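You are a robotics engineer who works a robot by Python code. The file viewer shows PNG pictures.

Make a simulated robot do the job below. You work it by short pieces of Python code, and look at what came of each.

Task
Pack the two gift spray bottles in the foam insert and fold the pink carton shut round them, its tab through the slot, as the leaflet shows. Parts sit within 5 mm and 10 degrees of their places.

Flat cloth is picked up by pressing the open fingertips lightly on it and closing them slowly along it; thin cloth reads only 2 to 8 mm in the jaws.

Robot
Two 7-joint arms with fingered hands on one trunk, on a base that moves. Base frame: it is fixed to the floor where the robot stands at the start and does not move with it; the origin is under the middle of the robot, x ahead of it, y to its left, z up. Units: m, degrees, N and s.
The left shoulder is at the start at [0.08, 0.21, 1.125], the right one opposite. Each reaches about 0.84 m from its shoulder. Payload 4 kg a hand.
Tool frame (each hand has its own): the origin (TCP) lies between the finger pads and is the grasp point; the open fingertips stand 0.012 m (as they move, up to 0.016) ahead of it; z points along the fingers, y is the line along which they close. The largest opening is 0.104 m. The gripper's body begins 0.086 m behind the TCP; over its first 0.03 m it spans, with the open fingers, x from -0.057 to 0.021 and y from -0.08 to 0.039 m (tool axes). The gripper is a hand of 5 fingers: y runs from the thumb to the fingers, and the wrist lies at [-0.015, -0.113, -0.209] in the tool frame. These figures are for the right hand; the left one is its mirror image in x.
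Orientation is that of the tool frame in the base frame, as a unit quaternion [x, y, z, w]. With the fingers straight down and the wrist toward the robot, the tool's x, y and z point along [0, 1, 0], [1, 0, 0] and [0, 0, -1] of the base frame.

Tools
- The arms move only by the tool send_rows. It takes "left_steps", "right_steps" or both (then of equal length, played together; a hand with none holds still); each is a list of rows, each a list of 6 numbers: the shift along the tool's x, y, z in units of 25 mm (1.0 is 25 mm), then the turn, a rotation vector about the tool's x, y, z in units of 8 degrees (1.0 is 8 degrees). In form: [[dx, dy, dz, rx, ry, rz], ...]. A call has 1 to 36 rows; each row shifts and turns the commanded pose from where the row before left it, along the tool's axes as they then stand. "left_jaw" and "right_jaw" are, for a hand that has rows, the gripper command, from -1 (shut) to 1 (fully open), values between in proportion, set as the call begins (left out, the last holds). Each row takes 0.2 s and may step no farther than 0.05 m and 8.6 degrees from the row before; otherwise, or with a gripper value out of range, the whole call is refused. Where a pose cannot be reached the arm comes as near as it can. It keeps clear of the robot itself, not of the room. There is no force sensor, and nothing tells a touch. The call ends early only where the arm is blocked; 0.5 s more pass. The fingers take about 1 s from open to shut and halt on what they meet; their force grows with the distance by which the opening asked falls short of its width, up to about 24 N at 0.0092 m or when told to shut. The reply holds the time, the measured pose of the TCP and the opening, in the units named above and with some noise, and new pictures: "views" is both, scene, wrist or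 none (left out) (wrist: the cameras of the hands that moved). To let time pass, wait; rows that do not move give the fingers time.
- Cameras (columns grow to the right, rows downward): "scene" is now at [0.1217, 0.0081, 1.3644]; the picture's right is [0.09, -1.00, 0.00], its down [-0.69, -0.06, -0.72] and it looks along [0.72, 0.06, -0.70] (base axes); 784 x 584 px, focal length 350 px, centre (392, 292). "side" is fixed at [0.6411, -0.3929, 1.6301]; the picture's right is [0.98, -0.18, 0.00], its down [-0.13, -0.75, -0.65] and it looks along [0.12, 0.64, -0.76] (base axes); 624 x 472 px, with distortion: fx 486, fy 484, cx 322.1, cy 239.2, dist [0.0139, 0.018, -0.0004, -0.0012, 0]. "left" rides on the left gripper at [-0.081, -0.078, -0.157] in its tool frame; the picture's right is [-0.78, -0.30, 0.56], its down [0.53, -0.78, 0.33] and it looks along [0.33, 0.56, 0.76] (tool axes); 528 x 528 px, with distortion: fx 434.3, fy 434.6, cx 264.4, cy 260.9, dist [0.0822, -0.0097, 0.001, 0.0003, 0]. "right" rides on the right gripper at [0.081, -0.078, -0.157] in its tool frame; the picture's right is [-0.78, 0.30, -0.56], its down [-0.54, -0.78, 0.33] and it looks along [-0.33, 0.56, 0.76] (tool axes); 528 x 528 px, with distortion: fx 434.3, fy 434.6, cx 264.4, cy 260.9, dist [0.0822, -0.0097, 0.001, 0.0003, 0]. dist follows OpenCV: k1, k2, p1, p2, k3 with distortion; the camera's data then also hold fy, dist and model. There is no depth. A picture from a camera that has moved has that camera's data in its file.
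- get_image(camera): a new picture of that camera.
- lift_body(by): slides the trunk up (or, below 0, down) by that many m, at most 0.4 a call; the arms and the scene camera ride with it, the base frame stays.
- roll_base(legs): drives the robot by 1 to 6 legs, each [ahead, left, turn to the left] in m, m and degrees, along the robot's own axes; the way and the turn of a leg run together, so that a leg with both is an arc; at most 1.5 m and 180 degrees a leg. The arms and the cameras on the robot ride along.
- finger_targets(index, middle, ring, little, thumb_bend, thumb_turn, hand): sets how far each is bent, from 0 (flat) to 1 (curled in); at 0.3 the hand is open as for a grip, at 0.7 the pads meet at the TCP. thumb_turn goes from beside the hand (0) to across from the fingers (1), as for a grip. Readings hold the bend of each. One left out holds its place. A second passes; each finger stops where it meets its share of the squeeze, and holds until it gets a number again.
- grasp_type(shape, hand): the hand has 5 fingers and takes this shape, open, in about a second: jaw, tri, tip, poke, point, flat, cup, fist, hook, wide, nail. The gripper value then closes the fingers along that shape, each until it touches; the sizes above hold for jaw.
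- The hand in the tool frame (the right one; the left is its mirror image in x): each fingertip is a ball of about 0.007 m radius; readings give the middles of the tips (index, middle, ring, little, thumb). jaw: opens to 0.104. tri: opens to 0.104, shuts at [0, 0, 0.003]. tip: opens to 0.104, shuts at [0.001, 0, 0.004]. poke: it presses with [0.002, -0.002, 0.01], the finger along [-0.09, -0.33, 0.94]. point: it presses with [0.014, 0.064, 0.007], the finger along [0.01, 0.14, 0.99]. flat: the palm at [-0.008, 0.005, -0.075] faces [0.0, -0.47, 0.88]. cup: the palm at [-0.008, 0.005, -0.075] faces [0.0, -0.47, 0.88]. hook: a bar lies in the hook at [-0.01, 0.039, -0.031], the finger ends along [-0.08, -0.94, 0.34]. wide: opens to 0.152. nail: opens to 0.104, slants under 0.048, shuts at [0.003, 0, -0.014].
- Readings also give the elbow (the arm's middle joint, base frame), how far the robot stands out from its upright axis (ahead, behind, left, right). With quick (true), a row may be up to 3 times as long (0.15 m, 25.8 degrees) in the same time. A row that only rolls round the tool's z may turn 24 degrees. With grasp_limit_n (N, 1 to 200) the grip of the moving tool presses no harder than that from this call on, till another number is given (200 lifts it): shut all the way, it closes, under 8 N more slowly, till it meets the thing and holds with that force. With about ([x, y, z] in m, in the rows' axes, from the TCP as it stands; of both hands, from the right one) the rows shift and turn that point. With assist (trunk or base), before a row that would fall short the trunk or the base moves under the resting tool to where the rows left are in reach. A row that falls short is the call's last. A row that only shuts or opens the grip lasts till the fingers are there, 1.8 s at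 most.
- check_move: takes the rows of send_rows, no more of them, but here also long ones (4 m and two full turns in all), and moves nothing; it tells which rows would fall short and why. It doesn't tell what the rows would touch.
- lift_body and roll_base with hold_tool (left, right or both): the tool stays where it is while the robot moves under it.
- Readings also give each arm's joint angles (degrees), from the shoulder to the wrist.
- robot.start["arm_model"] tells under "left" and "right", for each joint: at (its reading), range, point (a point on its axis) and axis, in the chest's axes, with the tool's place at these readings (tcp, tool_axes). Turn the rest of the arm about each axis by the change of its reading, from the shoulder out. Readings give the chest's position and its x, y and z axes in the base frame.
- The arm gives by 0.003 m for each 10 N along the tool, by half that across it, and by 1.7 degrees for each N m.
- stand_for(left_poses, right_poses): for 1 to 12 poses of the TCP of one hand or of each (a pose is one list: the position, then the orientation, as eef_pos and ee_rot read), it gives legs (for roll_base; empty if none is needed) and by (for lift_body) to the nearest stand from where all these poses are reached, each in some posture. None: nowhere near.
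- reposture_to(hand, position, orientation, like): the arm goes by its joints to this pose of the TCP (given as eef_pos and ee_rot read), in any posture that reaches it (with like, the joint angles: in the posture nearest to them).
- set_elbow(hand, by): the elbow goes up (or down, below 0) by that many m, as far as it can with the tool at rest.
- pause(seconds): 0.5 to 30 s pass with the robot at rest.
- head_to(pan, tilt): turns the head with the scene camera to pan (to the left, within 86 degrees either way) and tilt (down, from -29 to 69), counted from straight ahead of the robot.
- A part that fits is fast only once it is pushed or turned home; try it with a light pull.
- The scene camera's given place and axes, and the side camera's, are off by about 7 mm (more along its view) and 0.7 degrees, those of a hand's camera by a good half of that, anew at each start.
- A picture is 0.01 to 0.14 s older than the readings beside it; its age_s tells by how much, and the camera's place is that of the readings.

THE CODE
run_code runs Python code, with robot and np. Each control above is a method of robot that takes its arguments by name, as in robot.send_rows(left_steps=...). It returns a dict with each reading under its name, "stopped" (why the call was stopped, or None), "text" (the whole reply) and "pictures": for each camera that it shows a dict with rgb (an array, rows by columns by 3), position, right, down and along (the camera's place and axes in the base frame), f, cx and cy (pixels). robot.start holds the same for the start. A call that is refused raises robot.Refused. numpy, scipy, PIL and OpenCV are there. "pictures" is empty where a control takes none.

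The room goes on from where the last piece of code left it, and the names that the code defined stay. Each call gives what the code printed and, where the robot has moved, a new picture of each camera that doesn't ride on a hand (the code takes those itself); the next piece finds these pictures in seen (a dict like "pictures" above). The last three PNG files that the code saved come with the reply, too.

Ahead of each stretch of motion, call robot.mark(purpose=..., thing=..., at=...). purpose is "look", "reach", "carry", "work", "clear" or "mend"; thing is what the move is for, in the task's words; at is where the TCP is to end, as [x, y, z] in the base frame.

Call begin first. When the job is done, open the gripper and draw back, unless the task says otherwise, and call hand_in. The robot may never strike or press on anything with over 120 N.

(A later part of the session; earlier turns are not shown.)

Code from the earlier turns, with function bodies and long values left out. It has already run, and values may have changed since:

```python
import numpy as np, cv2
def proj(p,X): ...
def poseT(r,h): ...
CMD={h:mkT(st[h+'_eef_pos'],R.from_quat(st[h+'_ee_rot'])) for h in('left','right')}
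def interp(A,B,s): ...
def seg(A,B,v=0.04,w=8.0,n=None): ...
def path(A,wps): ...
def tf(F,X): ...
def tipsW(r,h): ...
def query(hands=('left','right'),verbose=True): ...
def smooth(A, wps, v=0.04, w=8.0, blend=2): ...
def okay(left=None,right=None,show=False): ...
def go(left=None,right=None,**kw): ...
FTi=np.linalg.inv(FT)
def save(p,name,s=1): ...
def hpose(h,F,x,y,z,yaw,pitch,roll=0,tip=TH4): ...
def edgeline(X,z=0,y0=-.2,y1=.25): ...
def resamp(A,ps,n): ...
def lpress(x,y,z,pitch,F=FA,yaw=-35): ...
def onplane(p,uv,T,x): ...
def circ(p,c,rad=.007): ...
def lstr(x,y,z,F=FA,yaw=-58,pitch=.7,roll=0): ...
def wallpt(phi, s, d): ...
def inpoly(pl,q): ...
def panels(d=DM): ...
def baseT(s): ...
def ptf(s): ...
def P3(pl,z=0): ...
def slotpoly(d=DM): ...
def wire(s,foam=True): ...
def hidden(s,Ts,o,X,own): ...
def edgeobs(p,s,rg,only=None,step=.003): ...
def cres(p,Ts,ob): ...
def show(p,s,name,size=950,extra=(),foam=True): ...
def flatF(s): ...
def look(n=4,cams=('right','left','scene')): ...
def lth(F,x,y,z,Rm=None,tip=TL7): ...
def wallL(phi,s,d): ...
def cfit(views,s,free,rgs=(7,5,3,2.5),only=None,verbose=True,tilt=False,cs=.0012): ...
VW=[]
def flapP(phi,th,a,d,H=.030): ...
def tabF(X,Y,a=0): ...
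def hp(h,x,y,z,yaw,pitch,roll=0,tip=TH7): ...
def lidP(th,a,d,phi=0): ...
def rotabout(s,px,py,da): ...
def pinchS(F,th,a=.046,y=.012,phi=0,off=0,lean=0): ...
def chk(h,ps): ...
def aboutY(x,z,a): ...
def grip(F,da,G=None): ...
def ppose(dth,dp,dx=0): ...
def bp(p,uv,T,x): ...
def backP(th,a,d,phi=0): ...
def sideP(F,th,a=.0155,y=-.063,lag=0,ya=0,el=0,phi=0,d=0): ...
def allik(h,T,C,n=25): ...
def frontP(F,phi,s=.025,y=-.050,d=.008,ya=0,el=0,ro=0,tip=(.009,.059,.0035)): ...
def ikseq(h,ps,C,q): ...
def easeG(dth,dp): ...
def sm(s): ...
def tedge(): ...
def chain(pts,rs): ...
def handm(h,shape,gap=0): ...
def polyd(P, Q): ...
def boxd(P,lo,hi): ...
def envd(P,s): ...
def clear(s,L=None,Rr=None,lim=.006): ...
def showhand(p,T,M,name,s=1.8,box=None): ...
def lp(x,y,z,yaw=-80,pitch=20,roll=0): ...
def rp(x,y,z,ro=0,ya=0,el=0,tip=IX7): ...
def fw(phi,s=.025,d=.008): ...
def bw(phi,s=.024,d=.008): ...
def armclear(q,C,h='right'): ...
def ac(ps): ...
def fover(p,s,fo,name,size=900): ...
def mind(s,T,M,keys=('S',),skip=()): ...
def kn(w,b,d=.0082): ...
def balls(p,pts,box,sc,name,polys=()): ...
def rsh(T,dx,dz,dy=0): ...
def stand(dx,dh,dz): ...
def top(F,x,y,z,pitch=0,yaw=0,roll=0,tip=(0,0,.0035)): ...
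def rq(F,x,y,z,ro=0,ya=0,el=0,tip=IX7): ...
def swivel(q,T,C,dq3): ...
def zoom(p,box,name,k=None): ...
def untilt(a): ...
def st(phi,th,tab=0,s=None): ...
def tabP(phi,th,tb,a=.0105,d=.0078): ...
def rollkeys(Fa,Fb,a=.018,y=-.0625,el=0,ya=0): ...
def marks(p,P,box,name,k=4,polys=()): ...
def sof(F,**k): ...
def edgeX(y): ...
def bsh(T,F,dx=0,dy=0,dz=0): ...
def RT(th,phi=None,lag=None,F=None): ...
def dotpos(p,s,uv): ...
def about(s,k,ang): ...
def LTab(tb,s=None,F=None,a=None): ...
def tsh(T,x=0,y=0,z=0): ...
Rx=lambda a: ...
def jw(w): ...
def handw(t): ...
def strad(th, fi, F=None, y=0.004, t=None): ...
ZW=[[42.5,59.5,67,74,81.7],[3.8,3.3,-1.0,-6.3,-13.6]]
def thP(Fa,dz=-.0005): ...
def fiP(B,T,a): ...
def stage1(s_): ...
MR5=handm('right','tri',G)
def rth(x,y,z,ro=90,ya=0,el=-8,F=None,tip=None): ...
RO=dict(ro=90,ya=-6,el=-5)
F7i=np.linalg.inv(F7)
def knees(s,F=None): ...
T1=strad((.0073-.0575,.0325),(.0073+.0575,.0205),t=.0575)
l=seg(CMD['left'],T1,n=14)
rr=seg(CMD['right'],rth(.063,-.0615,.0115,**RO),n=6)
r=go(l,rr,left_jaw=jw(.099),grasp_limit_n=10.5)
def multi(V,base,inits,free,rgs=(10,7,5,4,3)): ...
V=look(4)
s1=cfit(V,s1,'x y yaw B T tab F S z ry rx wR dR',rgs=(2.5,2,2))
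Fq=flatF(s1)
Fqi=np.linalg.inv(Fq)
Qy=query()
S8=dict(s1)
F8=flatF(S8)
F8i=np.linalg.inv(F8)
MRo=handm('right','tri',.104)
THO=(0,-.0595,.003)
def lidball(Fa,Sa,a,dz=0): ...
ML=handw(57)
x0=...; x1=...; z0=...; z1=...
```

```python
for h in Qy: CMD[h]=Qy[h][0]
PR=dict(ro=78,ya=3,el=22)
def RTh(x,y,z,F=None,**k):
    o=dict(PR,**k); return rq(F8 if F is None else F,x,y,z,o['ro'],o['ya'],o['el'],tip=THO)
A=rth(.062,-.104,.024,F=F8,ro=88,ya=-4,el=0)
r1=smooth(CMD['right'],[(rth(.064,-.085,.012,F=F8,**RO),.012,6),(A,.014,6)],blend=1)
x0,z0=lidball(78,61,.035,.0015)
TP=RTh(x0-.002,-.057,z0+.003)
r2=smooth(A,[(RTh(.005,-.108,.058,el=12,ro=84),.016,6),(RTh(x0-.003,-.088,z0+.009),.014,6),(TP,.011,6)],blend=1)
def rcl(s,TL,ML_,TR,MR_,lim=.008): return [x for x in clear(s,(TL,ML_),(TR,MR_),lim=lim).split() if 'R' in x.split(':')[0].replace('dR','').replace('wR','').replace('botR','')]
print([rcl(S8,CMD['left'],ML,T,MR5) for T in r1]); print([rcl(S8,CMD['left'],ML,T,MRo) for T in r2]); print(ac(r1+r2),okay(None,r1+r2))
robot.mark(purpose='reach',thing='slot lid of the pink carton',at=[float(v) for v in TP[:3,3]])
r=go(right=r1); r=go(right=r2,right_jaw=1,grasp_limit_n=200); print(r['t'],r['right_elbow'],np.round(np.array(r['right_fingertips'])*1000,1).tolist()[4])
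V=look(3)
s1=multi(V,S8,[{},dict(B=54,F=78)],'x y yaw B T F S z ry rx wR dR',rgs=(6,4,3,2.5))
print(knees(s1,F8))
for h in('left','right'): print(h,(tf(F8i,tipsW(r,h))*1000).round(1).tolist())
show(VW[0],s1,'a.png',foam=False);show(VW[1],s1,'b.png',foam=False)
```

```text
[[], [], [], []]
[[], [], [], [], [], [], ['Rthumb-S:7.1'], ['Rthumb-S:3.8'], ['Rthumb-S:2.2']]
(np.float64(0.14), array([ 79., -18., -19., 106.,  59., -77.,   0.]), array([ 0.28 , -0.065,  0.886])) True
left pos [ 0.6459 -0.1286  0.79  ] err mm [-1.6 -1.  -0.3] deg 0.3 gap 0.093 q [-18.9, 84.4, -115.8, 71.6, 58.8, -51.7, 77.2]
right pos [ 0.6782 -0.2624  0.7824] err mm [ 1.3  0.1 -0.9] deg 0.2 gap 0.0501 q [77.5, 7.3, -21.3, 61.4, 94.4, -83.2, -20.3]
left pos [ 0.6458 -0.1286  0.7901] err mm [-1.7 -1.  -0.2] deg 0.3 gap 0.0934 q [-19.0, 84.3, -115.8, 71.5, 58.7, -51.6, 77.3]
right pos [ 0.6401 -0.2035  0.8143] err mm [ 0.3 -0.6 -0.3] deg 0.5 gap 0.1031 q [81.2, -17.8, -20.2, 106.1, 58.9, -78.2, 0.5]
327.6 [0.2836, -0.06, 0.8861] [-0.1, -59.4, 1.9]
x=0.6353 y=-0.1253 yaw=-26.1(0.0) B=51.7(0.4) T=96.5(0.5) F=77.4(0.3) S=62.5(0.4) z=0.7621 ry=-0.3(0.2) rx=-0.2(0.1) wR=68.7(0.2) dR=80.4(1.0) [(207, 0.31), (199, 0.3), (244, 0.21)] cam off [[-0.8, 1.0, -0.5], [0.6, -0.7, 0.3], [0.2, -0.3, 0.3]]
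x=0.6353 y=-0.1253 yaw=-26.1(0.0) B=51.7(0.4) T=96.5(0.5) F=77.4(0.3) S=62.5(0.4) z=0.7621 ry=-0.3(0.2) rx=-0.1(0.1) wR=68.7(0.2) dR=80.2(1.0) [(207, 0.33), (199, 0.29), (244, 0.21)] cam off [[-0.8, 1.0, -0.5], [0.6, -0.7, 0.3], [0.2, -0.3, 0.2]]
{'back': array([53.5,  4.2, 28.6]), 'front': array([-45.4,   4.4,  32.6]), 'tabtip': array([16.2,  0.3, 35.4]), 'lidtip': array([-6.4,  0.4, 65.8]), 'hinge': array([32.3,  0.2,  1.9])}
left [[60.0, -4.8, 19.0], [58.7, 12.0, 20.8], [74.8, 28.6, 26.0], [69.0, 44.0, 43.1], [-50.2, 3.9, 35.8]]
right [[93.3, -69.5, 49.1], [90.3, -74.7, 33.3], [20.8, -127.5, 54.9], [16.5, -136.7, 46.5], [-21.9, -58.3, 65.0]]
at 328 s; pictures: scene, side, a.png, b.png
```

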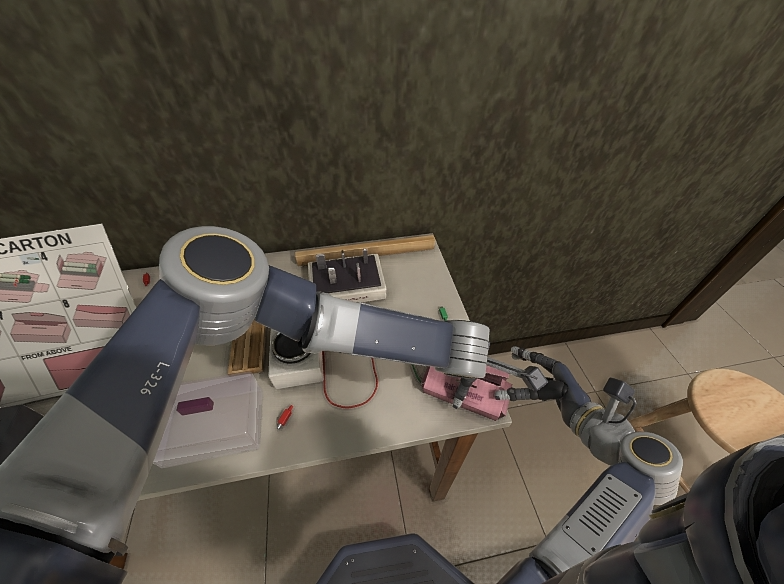

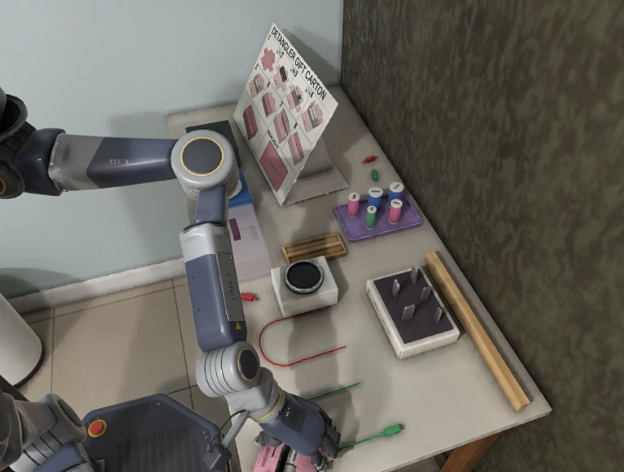

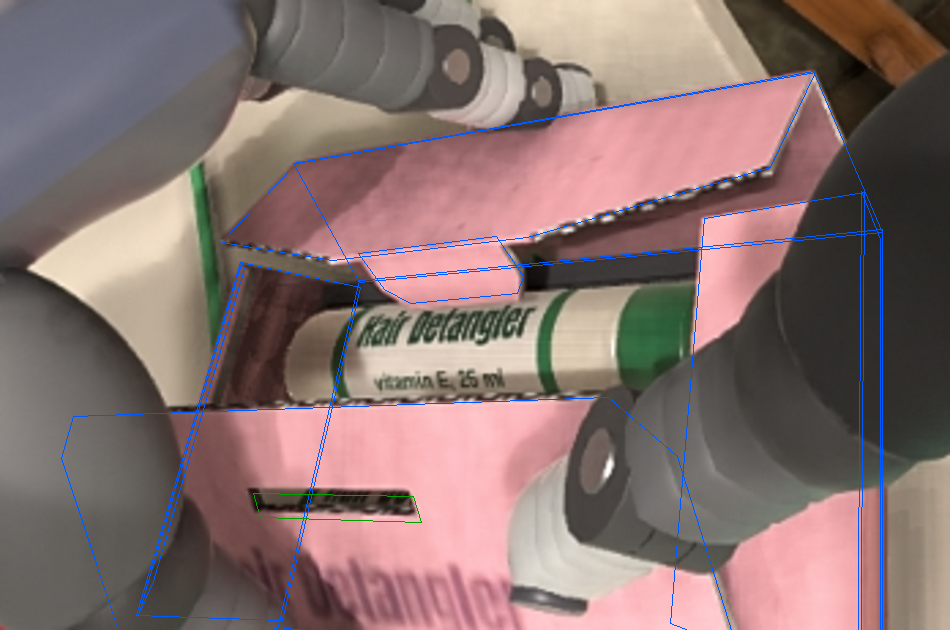

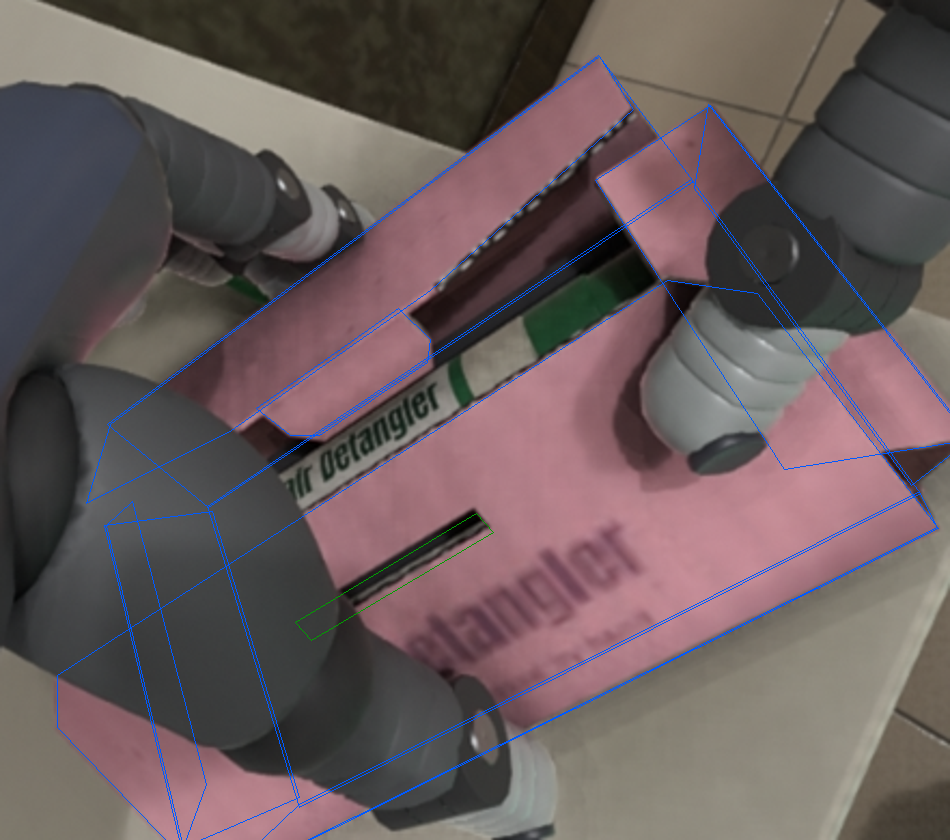

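```python
S8=dict(s1); F8=flatF(S8); F8i=np.linalg.inv(F8)
TL0=CMD['left']
def ltips(T,t): 
    z=np.interp(t*1000,*ZW)/1000; P=tf(F8i@T,np.array([[0,-t,z],[0,t,z]])); return P[0,[0,2]],P[1,[0,2]],P[0,1]
th0,fi0,yL=ltips(TL0,.056); print(th0*1000,fi0*1000,yL)
TL1=strad(th0+[.004,-.0035],fi0+[.004,0],F=F8,y=yL,t=.056)
N=20; rr=[]
for i in range(N+1):
    s_=i/N; Fa=77.4+13.6*s_**1.3; Sa=(140+40*s_)-Fa
    x,z=lidball(Fa,Sa,.0385-.005*s_,.0015*(1-s_)); rr.append(RTh(x,-.057,z))
l=[interp(TL0,TL1,np.clip((i-4)/14,0,1)) for i in range(N+1)]
print(rcl(dict(S8,F=91,S=89,B=49,z=.7604,dR=108),TL1,ML,rr[-1],MRo),ac(rr))
robot.mark(purpose='work',thing='slot lid of the pink carton',at=[float(v) for v in rr[-1][:3,3]])
r=go(l,rr); print(r['t'],np.round(np.array(r['right_fingertips'])*1000,1).tolist()[4])
V=look(3)
s1=multi(V,dict(S8,z=.7604,ry=0,rx=0),[dict(F=90,S=88,B=49,dR=104,wR=66),dict(F=86,S=88,B=45,dR=98,wR=74),dict(F=94,S=82,B=52,dR=96,wR=80)],'x y yaw B T F S wR dR',rgs=(8,6,4,3,2.5))
print(knees(s1,F8))
for h in('left','right'): print(h,(tf(F8i,tipsW(r,h))*1000).round(1).tolist())
show(VW[0],s1,'a.png',foam=False);show(VW[1],s1,'b.png',foam=False)
```

```text
[-44.069   32.3117] [67.3101 20.7194] 0.004383950527123787
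['Rthumb-S:-0.3', 'Rthumb-dR:2.7'] (np.float64(0.186), array([ 81., -14., -23.,  99.,  60., -73.,  -2.]), array([ 0.286, -0.08 ,  0.879]))
left pos [ 0.6522 -0.1276  0.79  ] err mm [0.7 0.8 1.4] deg 0.5 gap 0.0933 q [-19.1, 83.8, -116.0, 71.5, 56.0, -52.1, 80.3]
right pos [ 0.6563 -0.2102  0.7895] err mm [-0.1  0.6 -0.2] deg 0.6 gap 0.0989 q [80.5, -14.4, -22.0, 99.1, 60.2, -73.8, -1.3]
332.3 [0.8, -59.7, -0.1]
x=0.6374 y=-0.1264 yaw=-25.2(0.0) B=48.0(0.5) T=97.2(0.6) F=84.4(0.3) S=91.3(0.3) wR=67.8(0.3) dR=106.8(1.3) [(219, 0.43), (194, 0.28), (230, 0.26)] cam off [[-1.1, 0.8, -1.4], [1.2, -0.7, -2.6], [-0.1, -0.0, 0.6]]
x=0.6374 y=-0.1265 yaw=-25.2(0.0) B=48.1(0.5) T=97.0(0.6) F=84.3(0.3) S=91.3(0.3) wR=67.7(0.3) dR=106.9(1.3) [(219, 0.43), (194, 0.28), (230, 0.26)] cam off [[-1.1, 0.8, -1.4], [1.2, -0.7, -2.6], [-0.1, -0.0, 0.6]]
x=0.6366 y=-0.1258 yaw=-25.4(0.0) B=38.8(0.7) T=121.3(0.9) F=86.3(0.1) S=88.9(0.3) wR=81.1(0.5) dR=98.6(1.5) [(169, 0.38), (189, 0.23), (207, 0.23)] cam off [[-1.1, 0.4, -0.3], [1.3, -0.7, -2.3], [-0.3, 0.3, 0.4]]
{'back': array([60.5,  4.9, 25.2]), 'front': array([-36.1,   3.3,  31.7]), 'tabtip': array([23.8,  0.3, 34.2]), 'lidtip': array([15. ,  0.1, 35.7]), 'hinge': array([37.6,  0.5,  0. ])}
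left [[67.1, -1.2, 20.5], [66.9, 16.8, 22.1], [82.3, 33.9, 27.8], [75.7, 49.0, 44.8], [-43.2, 4.3, 32.7]]
right [[113.8, -68.4, 24.1], [110.9, -73.6, 8.4], [41.5, -126.6, 30.3], [37.2, -135.8, 21.8], [-1.5, -59.0, 42.0]]
at 332 s; pictures: scene, side, a.png, b.png
```

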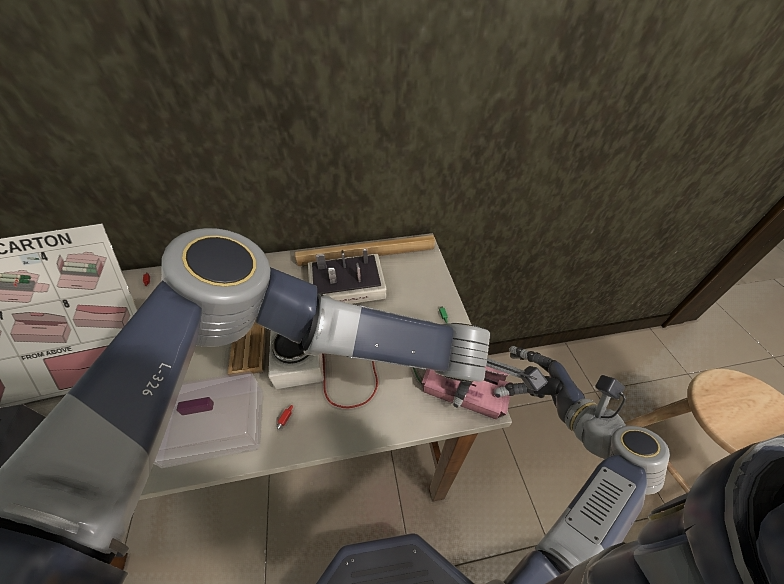

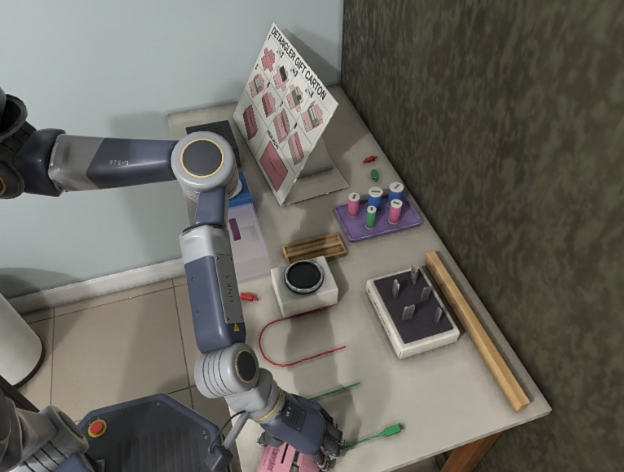

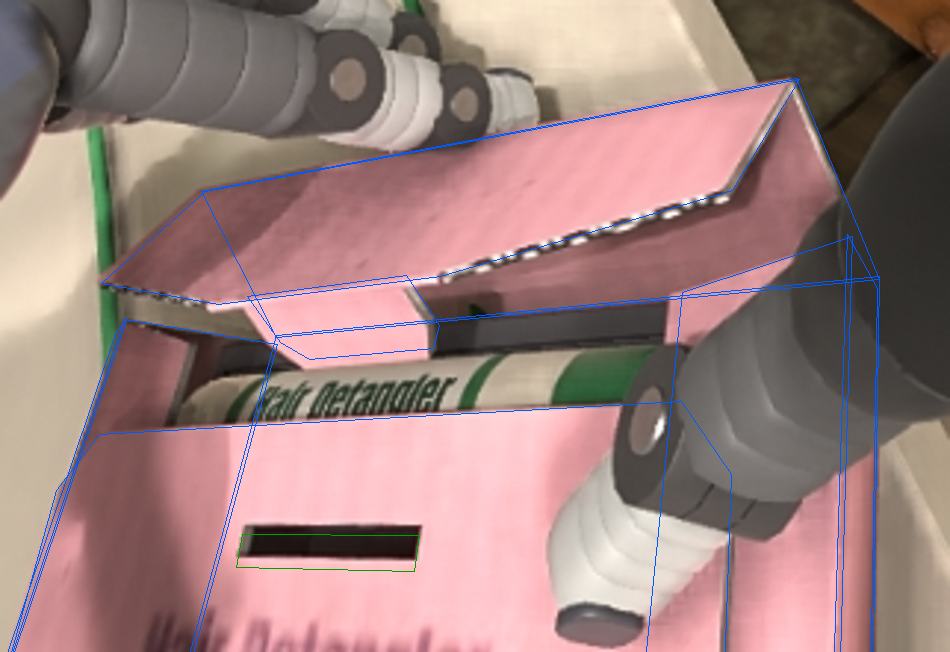

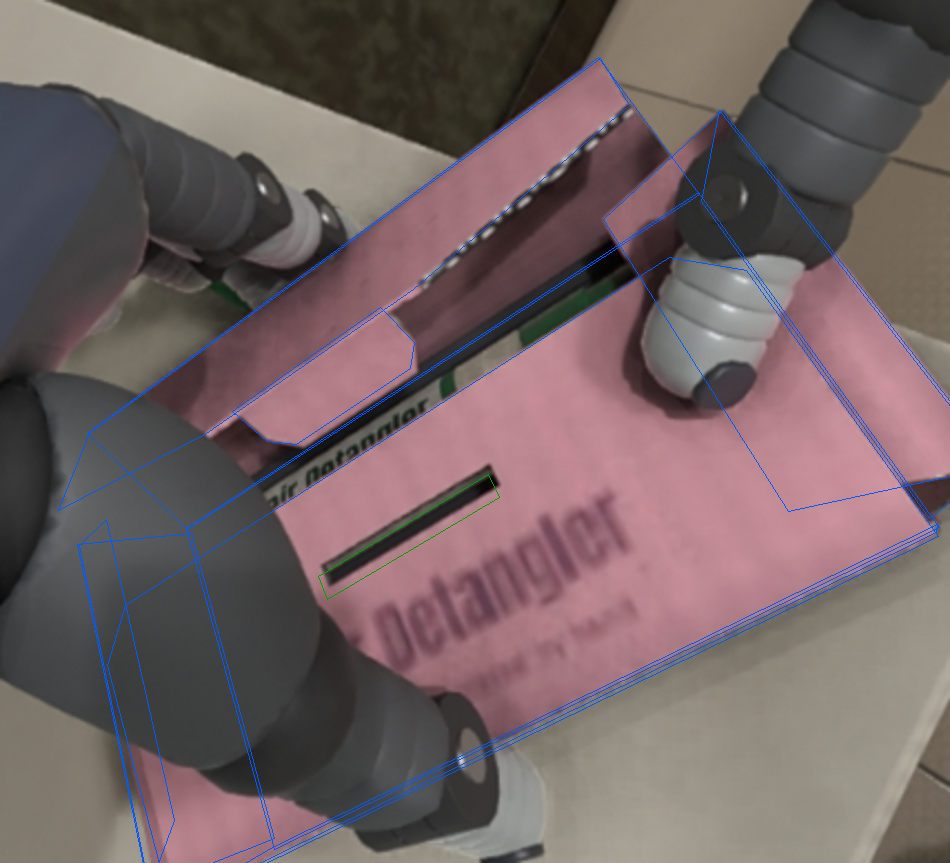

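```python
S9=dict(s1)
TR1=bsh(CMD['right'],F8,.0022,0,-.0048)
r=go(right=seg(CMD['right'],TR1,n=6)); print(r['t'],np.round(np.array(r['right_fingertips'])*1000,1).tolist()[4])
V=look(3)
s1=multi(V,S9,[dict(F=87,S=94,dR=112),dict(F=85,S=97,dR=112)],'x y yaw B T F S wR dR',rgs=(6,4,3,2.5))
s1=cfit(V,s1,'x y yaw B T tab F S wR dR wL dL z rx ry',rgs=(2.5,2,2))
print(knees(s1,F8))
for h in('left','right'): print(h,(tf(F8i,tipsW(r,h))*1000).round(1).tolist())
show(VW[0],s1,'a.png',foam=False);show(VW[1],s1,'b.png',foam=False)
```

```text
left pos [ 0.6521 -0.1276  0.79  ] err mm [0.6 0.8 1.4] deg 0.5 gap 0.0933 q [-19.1, 83.8, -116.0, 71.5, 56.0, -52.1, 80.3]
right pos [ 0.6576 -0.2125  0.7854] err mm [-0.8 -0.7  0.5] deg 0.6 gap 0.0999 q [80.3, -13.9, -22.2, 98.0, 60.4, -73.2, -1.7]
334.1 [-0.1, -64.8, -1.1]
x=0.6373 y=-0.1262 yaw=-25.2(0.0) B=48.0(0.5) T=96.8(0.6) F=84.5(0.3) S=93.6(0.3) wR=67.9(0.3) dR=108.8(1.3) [(202, 0.42), (192, 0.29), (224, 0.29)] cam off [[-0.5, 0.7, -1.0], [0.9, -0.7, -2.3], [-0.3, -0.0, 0.9]]
x=0.6379 y=-0.1264 yaw=-25.2(0.0) B=48.6(0.5) T=96.3(0.6) F=85.2(0.3) S=96.4(0.3) wR=67.3(0.3) dR=112.2(1.0) [(207, 0.48), (169, 0.22), (225, 0.26)] cam off [[-0.1, 0.6, -0.8], [-0.1, -0.3, 0.1], [0.2, -0.3, 1.1]]
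x=0.6371 y=-0.1260 yaw=-25.3(0.1) B=47.5(0.4) T=96.9(0.5) tab=85.0(1.2) F=84.9(0.3) S=93.3(0.4) wR=68.0(0.3) dR=107.3(1.4) wL=79.3(0.9) dL=71.0(1.0) z=0.7616 rx=-0.1(0.1) ry=-0.4(0.3) [(210, 0.25), (194, 0.25), (220, 0.23)] cam off [[-0.5, 0.9, -0.1], [0.6, -0.5, -0.6], [-0.1, -0.4, 0.6]]
{'back': array([60.2,  5.1, 26.5]), 'front': array([-36.4,   3.7,  32.8]), 'tabtip': array([22.4,  0.5, 36.6]), 'lidtip': array([14.8,  0.4, 34.7]), 'hinge': array([37.1,  0.7,  1.4])}
left [[68.9, -0.8, 20.2], [66.8, 16.8, 22.1], [82.3, 33.8, 27.8], [75.6, 49.0, 44.8], [-43.2, 4.3, 32.7]]
right [[116.0, -69.8, 20.0], [113.1, -75.0, 4.3], [43.9, -128.1, 26.3], [39.5, -137.4, 17.9], [-4.6, -61.2, 38.5]]
at 334 s; pictures: scene, side, a.png, b.png
```

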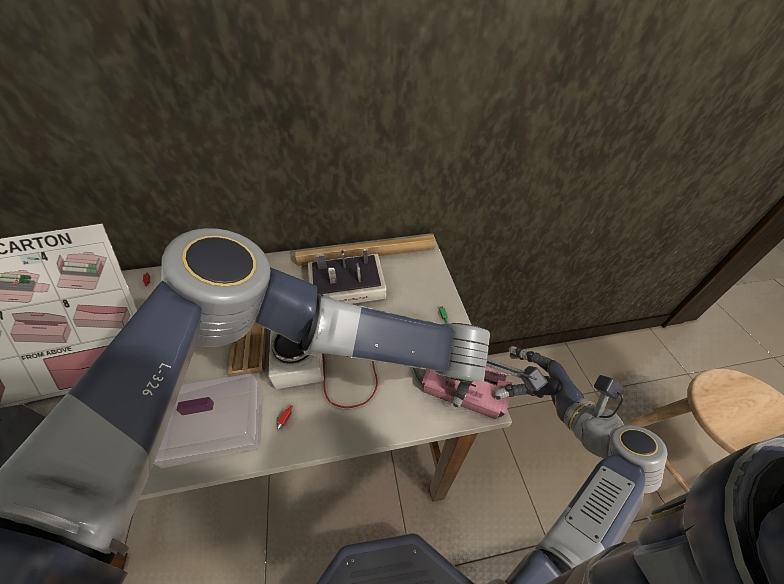

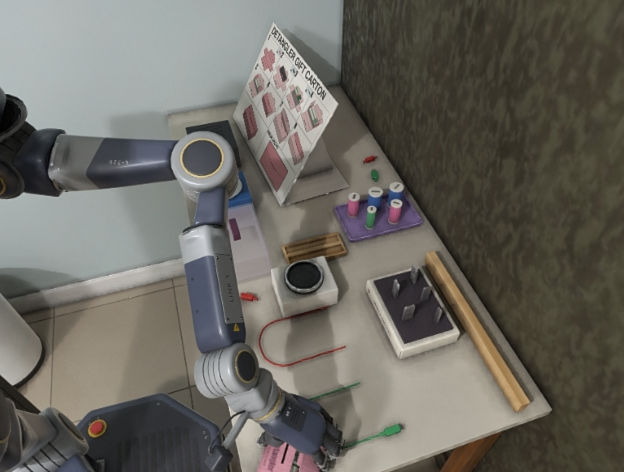

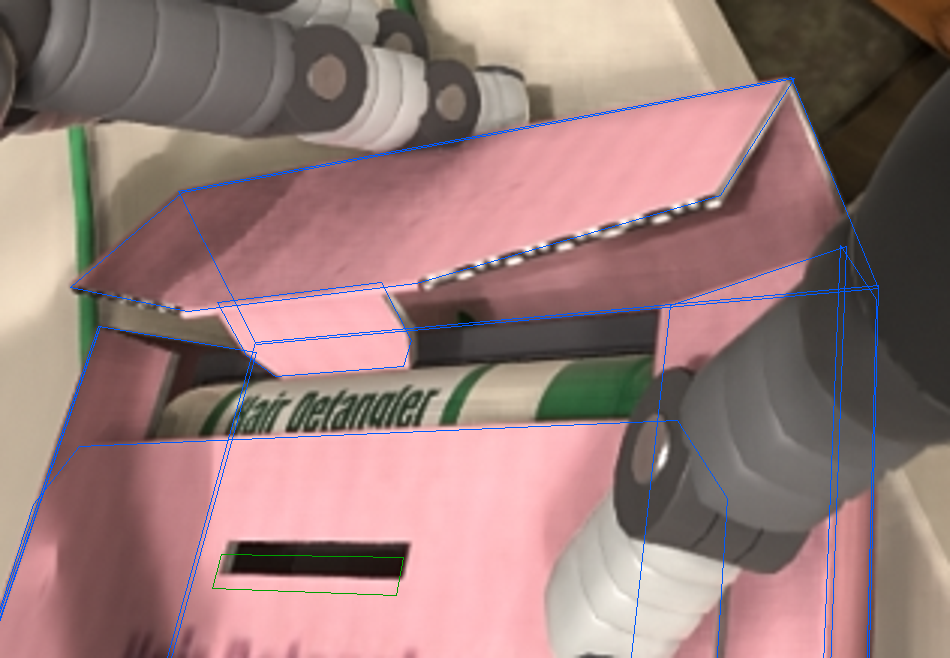

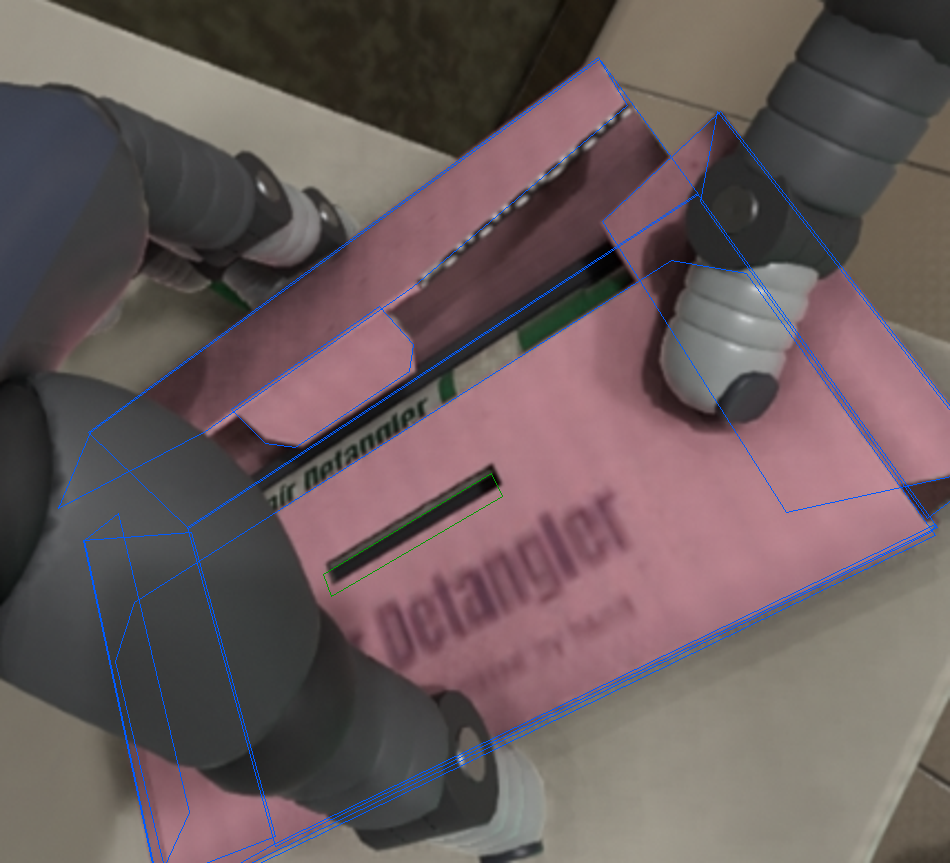

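```python
s1=cfit(V,dict(s1,dL=102,wL=72),'x y yaw B T F S wR dR wL dL',rgs=(6,4,3,2.5)); S9=dict(s1,tab=90)
def rel(s):
    k=knees(s,baseT(s)); return {a:b[[0,2]].tolist() for a,b in k.items()}
for B_ in(48,52,56,60,64): print(B_,rel(dict(S9,B=B_,T=97))['tabtip'])
for F_ in(85,90,96): print(F_,rel(dict(S9,F=F_,S=180-F_))['lidtip'])
p0=tf(F8i@CMD['right'],THO)[0]; print(p0*1000)
PR2=dict(ro=90,ya=3,el=13)
TR1=RTh(p0[0]+.0045,-.057,p0[2]+.0005,**PR2)
TL1=bsh(CMD['left'],F8,.0035,0,0)
r=go(seg(CMD['left'],TL1,n=4),seg(CMD['right'],TR1,n=7),left_jaw=jw(.0945)) if False else None
print(rcl(dict(S9,F=93,S=87),TL1,ML,TR1,MRo),okay(None,seg(CMD['right'],TR1,n=7)))
```

```text
x=0.6367 y=-0.1258 yaw=-25.3(0.0) B=46.8(0.4) T=97.6(0.5) F=85.8(0.3) S=93.0(0.3) wR=68.1(0.3) dR=105.4(1.1) wL=81.3(0.7) dL=97.1(1.4) [(203, 0.33), (197, 0.29), (231, 0.33)] cam off [[-0.5, 1.1, -0.6], [0.7, -0.4, -1.4], [-0.2, -0.7, 0.4]]
48 [21.3, 34.3]
52 [18.9, 33.3]
56 [16.6, 32.1]
60 [14.4, 30.7]
64 [12.3, 29.2]
85 [13.1, 31.8]
90 [16.0, 31.9]
96 [19.4, 31.8]
[  1.0713 -57.      34.8369]
['Rthumb-S:-5.7', 'Rthumb-dR:-4.1', 'Rthumb-wR:2.9', 'Rthumb-botR:6.1'] True
at 334 s; pictures: scene, side
```

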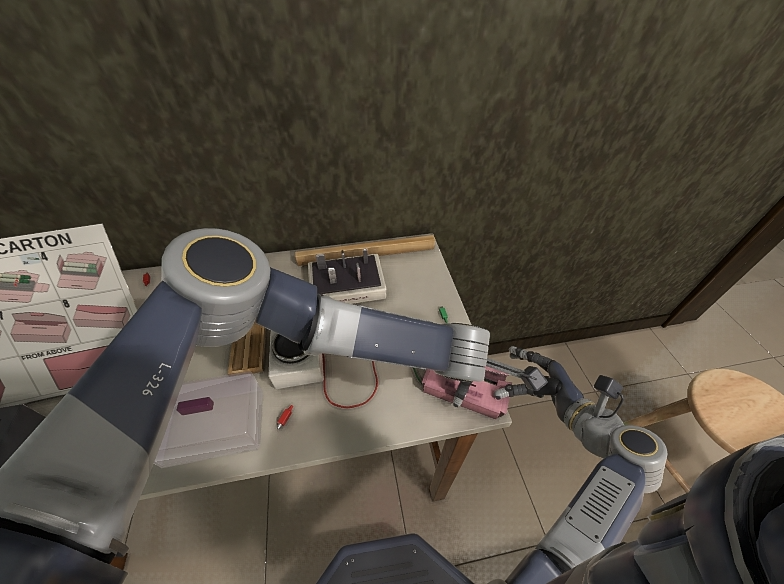

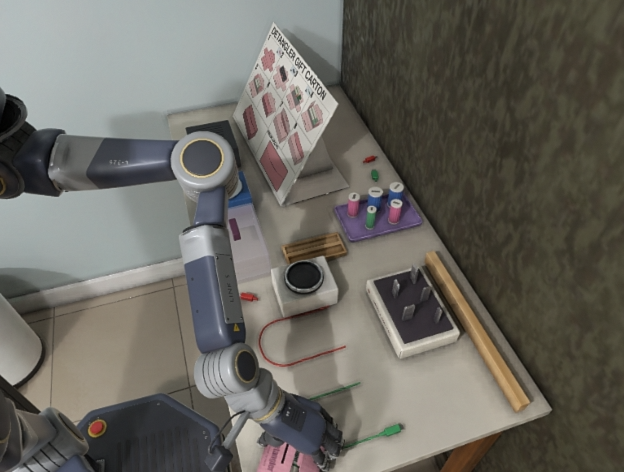

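```python
r=go(seg(CMD['left'],TL1,n=4),seg(CMD['right'],TR1,n=7),left_jaw=jw(.0945)); print(r['t'],np.round(np.array(r['right_fingertips'])*1000,1).tolist()[4])
V=look(3)
s1=multi(V,S9,[dict(F=92,S=90,B=46,dR=112),dict(F=87,S=95,B=53,dR=112)],'x y yaw B T F S wR dR wL dL',rgs=(6,4,3,2.5))
s1=cfit(V,s1,'x y yaw B T tab F S wR dR wL dL z rx ry',rgs=(2.5,2,2))
print(knees(s1,F8)); print(rel(s1))
for h in('left','right'): print(h,(tf(F8i,tipsW(r,h))*1000).round(1).tolist())
show(VW[0],s1,'a.png',foam=False);show(VW[1],s1,'b.png',foam=False)
```

```text
left pos [ 0.6531 -0.1306  0.7893] err mm [-1.5 -0.7  0.7] deg 0.5 gap 0.0919 q [-19.4, 83.7, -115.8, 70.5, 56.5, -51.8, 79.4]
right pos [ 0.6655 -0.2109  0.7969] err mm [-0.2 -0.4  0.5] deg 0.9 gap 0.1006 q [81.4, -11.2, -21.6, 88.3, 77.7, -75.3, -17.1]
336.2 [1.1, -65.0, -1.0]
x=0.6367 y=-0.1262 yaw=-25.8(0.0) B=46.4(0.4) T=96.7(0.5) F=94.6(0.3) S=85.9(0.2) wR=72.2(0.2) dR=105.4(1.1) wL=80.5(0.6) dL=103.1(1.3) [(196, 0.26), (199, 0.2), (216, 0.25)] cam off [[-0.1, 1.3, -1.2], [0.8, -0.9, -1.5], [-0.7, -0.4, 0.3]]
x=0.6370 y=-0.1263 yaw=-25.8(0.1) B=50.8(0.5) T=105.9(0.7) F=86.6(0.4) S=93.2(0.5) wR=72.0(0.3) dR=110.2(1.5) wL=82.2(0.8) dL=101.7(1.2) [(124, 0.28), (145, 0.17), (190, 0.31)] cam off [[-0.0, 1.8, -1.9], [0.7, -1.0, -2.3], [-0.7, -0.8, -0.2]]
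x=0.6364 y=-0.1262 yaw=-25.8(0.1) B=46.4(0.5) T=97.3(0.6) tab=81.0(1.8) F=94.4(0.3) S=86.6(0.3) wR=72.2(0.2) dR=106.6(1.4) wL=80.9(0.7) dL=102.6(1.3) z=0.7629 rx=-0.2(0.1) ry=0.2(0.2) [(198, 0.22), (202, 0.16), (215, 0.2)] cam off [[-0.2, 1.5, -0.3], [0.6, -0.9, -0.3], [-0.4, -0.6, 0.5]]
{'back': array([60.5,  4.1, 26.8]), 'front': array([-31.3,   3.7,  34.4]), 'tabtip': array([22.2, -0. , 38.4]), 'lidtip': array([19.9, -0.1, 33.5]), 'hinge': array([36.6, -0.1,  2.4])}
{'back': [59.0, 24.5], 'front': [-32.7, 31.8], 'tabtip': [20.7, 36.0], 'lidtip': [18.4, 31.0], 'hinge': [35.2, -0.0]}
left [[71.2, -3.1, 19.5], [64.3, 13.8, 21.2], [68.0, 32.4, 25.3], [65.5, 45.4, 39.2], [-39.2, 3.5, 31.5]]
right [[122.2, -61.9, 43.4], [122.8, -64.8, 26.8], [54.4, -123.2, 26.2], [52.4, -131.2, 15.8], [-0.1, -60.4, 38.7]]
at 336 s; pictures: scene, side, a.png, b.png
```

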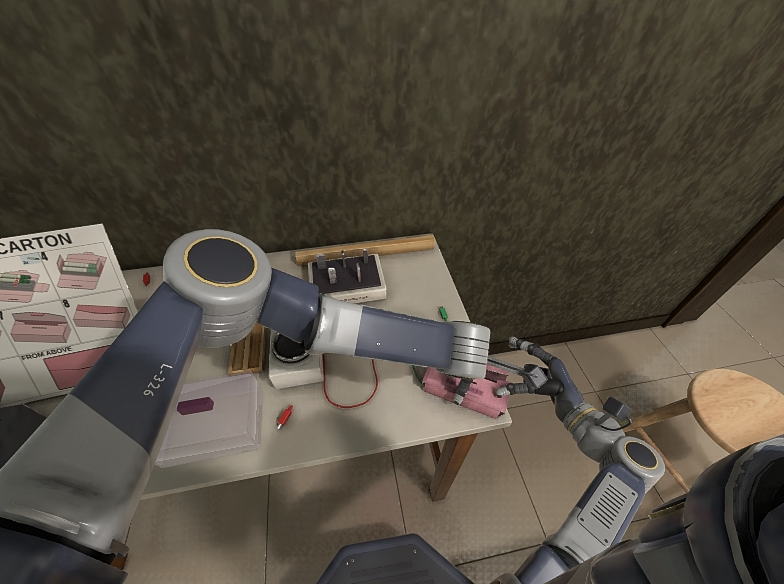

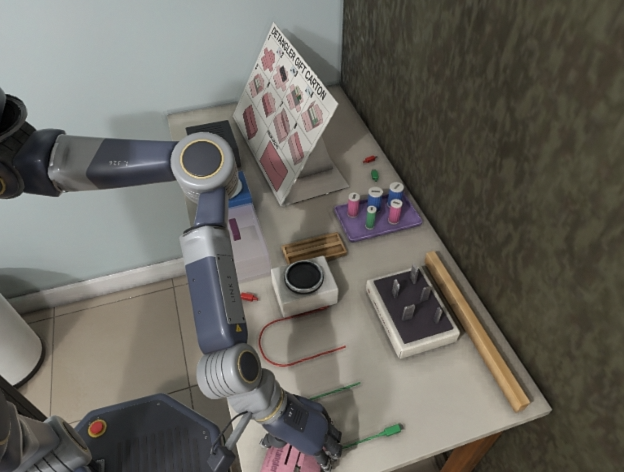

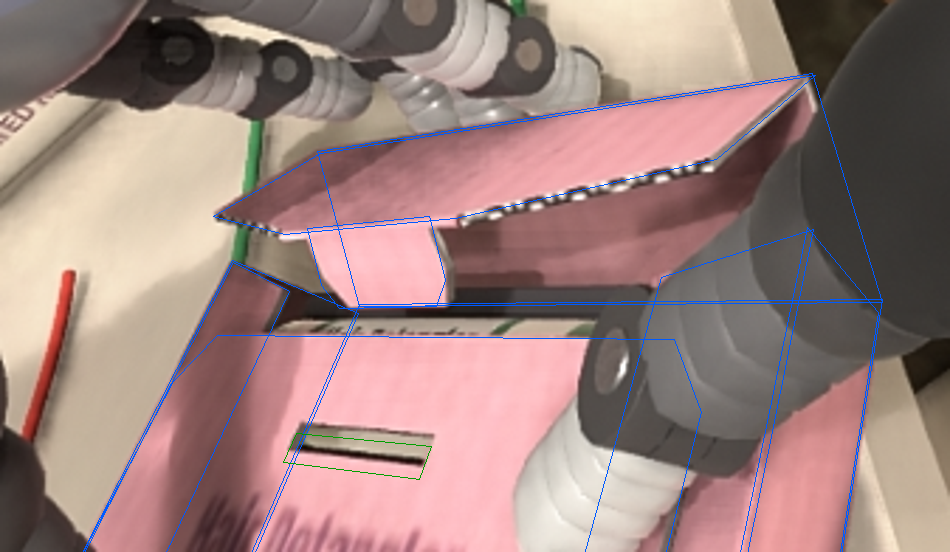

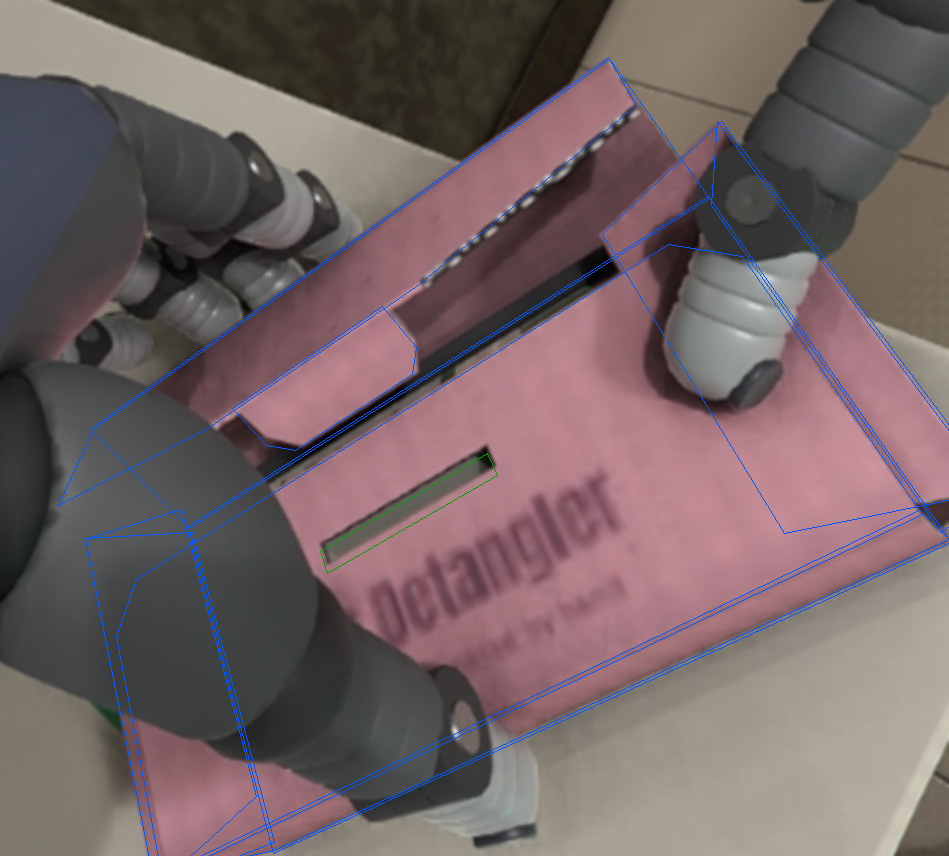

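```python
S9=dict(s1,tab=90,z=.7604,rx=0,ry=0)
r=go(right=seg(CMD['right'],bsh(CMD['right'],F8,0,0,-.0018),n=3))
th0,fi0,yL=ltips(CMD['left'],.0538); print(th0*1000,fi0*1000)
TL1=strad(th0+[0,0],fi0+[-.0075,.003],F=F8,y=yL,t=.050)
robot.mark(purpose='work',thing='back wall and tab lid of the pink carton (tab to the slot)',at=[float(v) for v in TL1[:3,3]])
r=go(left=seg(CMD['left'],TL1,n=3)+[TL1]*3,left_jaw=jw(.087)); print(r['t'],np.round(np.array(r['right_fingertips'])*1000,1).tolist()[4])
V=look(3)
s1=multi(V,S9,[dict(B=58,T=94),dict(B=54,T=97),dict(B=50,T=97,F=98,S=83)],'x y yaw B T F S wR dR',rgs=(6,4,3,2.5))
print(knees(s1,F8)); print(rel(s1))
for h in('left','right'): print(h,(tf(F8i,tipsW(r,h))*1000).round(1).tolist())
def zt(i,nm,s=None,w=60,k=8):
    p=VW[i];U=proj(p,tf(ptf(s or s1)['tab'],[.119,0,0]))[0].astype(int); zoom(p,(U[0]-w,U[1]-int(w*.75),U[0]+w,U[1]+int(w*.75)),nm,k)
zt(0,'a.png');zt(1,'b.png');show(VW[0],s1,'c.png',foam=False)
```

```text
left pos [ 0.6533 -0.1307  0.7897] err mm [-1.3 -0.8  1.1] deg 0.4 gap 0.0928 q [-19.4, 83.7, -115.8, 70.7, 56.2, -51.8, 79.7]
right pos [ 0.6658 -0.2113  0.7973] err mm [ 0.1 -0.8  2.7] deg 0.9 gap 0.1006 q [81.3, -11.1, -21.7, 88.0, 77.8, -75.1, -17.2]
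[-34.5427  28.5996] [72.7744 20.8024]
left pos [ 0.6508 -0.1294  0.7911] err mm [-0.4 -1.2  0.9] deg 0.1 gap 0.0866 q [-18.7, 83.7, -116.3, 73.1, 52.7, -52.0, 83.1]
right pos [ 0.6658 -0.2114  0.7972] err mm [ 0.1 -0.9  2.6] deg 0.8 gap 0.1006 q [81.4, -11.1, -21.6, 87.9, 77.9, -75.2, -17.4]
339.1 [2.5, -63.8, -2.1]
x=0.6386 y=-0.1264 yaw=-26.4(0.0) B=60.3(0.3) T=92.0(0.5) F=94.7(0.2) S=86.4(0.3) wR=72.2(0.2) dR=118.4(4.4) [(164, 0.22), (206, 0.21), (174, 0.26)] cam off [[0.0, 1.3, -2.5], [-0.1, -1.3, -2.0], [0.1, 0.0, -0.0]]
x=0.6386 y=-0.1263 yaw=-26.4(0.0) B=60.2(0.3) T=92.0(0.4) F=94.8(0.2) S=86.4(0.3) wR=72.2(0.2) dR=106.9(1.4) [(166, 0.22), (214, 0.23), (175, 0.27)] cam off [[-0.0, 1.2, -2.4], [-0.1, -1.2, -1.9], [0.1, 0.0, -0.1]]
x=0.6387 y=-0.1263 yaw=-26.4(0.0) B=60.2(0.3) T=92.0(0.4) F=94.8(0.2) S=86.5(0.3) wR=72.2(0.2) dR=106.7(1.4) [(166, 0.21), (218, 0.23), (184, 0.32)] cam off [[-0.0, 1.2, -2.4], [-0.1, -1.2, -1.9], [0.1, 0.0, -0.1]]
{'back': array([55.8,  4.4, 29.5]), 'front': array([-29. ,   4.8,  31.8]), 'tabtip': array([18. ,  0.6, 33.9]), 'lidtip': array([22.1,  0.6, 30.8]), 'hinge': array([38.7,  0.5,  0. ])}
{'back': [52.3, 29.5], 'front': [-32.5, 31.8], 'tabtip': [14.5, 33.9], 'lidtip': [18.6, 30.8], 'hinge': [35.2, 0.0]}
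left [[62.6, -3.0, 23.9], [60.8, 14.8, 24.3], [62.2, 31.7, 27.8], [61.3, 44.8, 42.5], [-35.9, 3.2, 29.4]]
right [[122.7, -62.3, 43.8], [123.3, -65.2, 27.2], [54.8, -123.5, 26.6], [52.9, -131.6, 16.3], [1.6, -61.6, 40.5]]
at 339 s; pictures: scene, side, a.png, b.png, c.png
```

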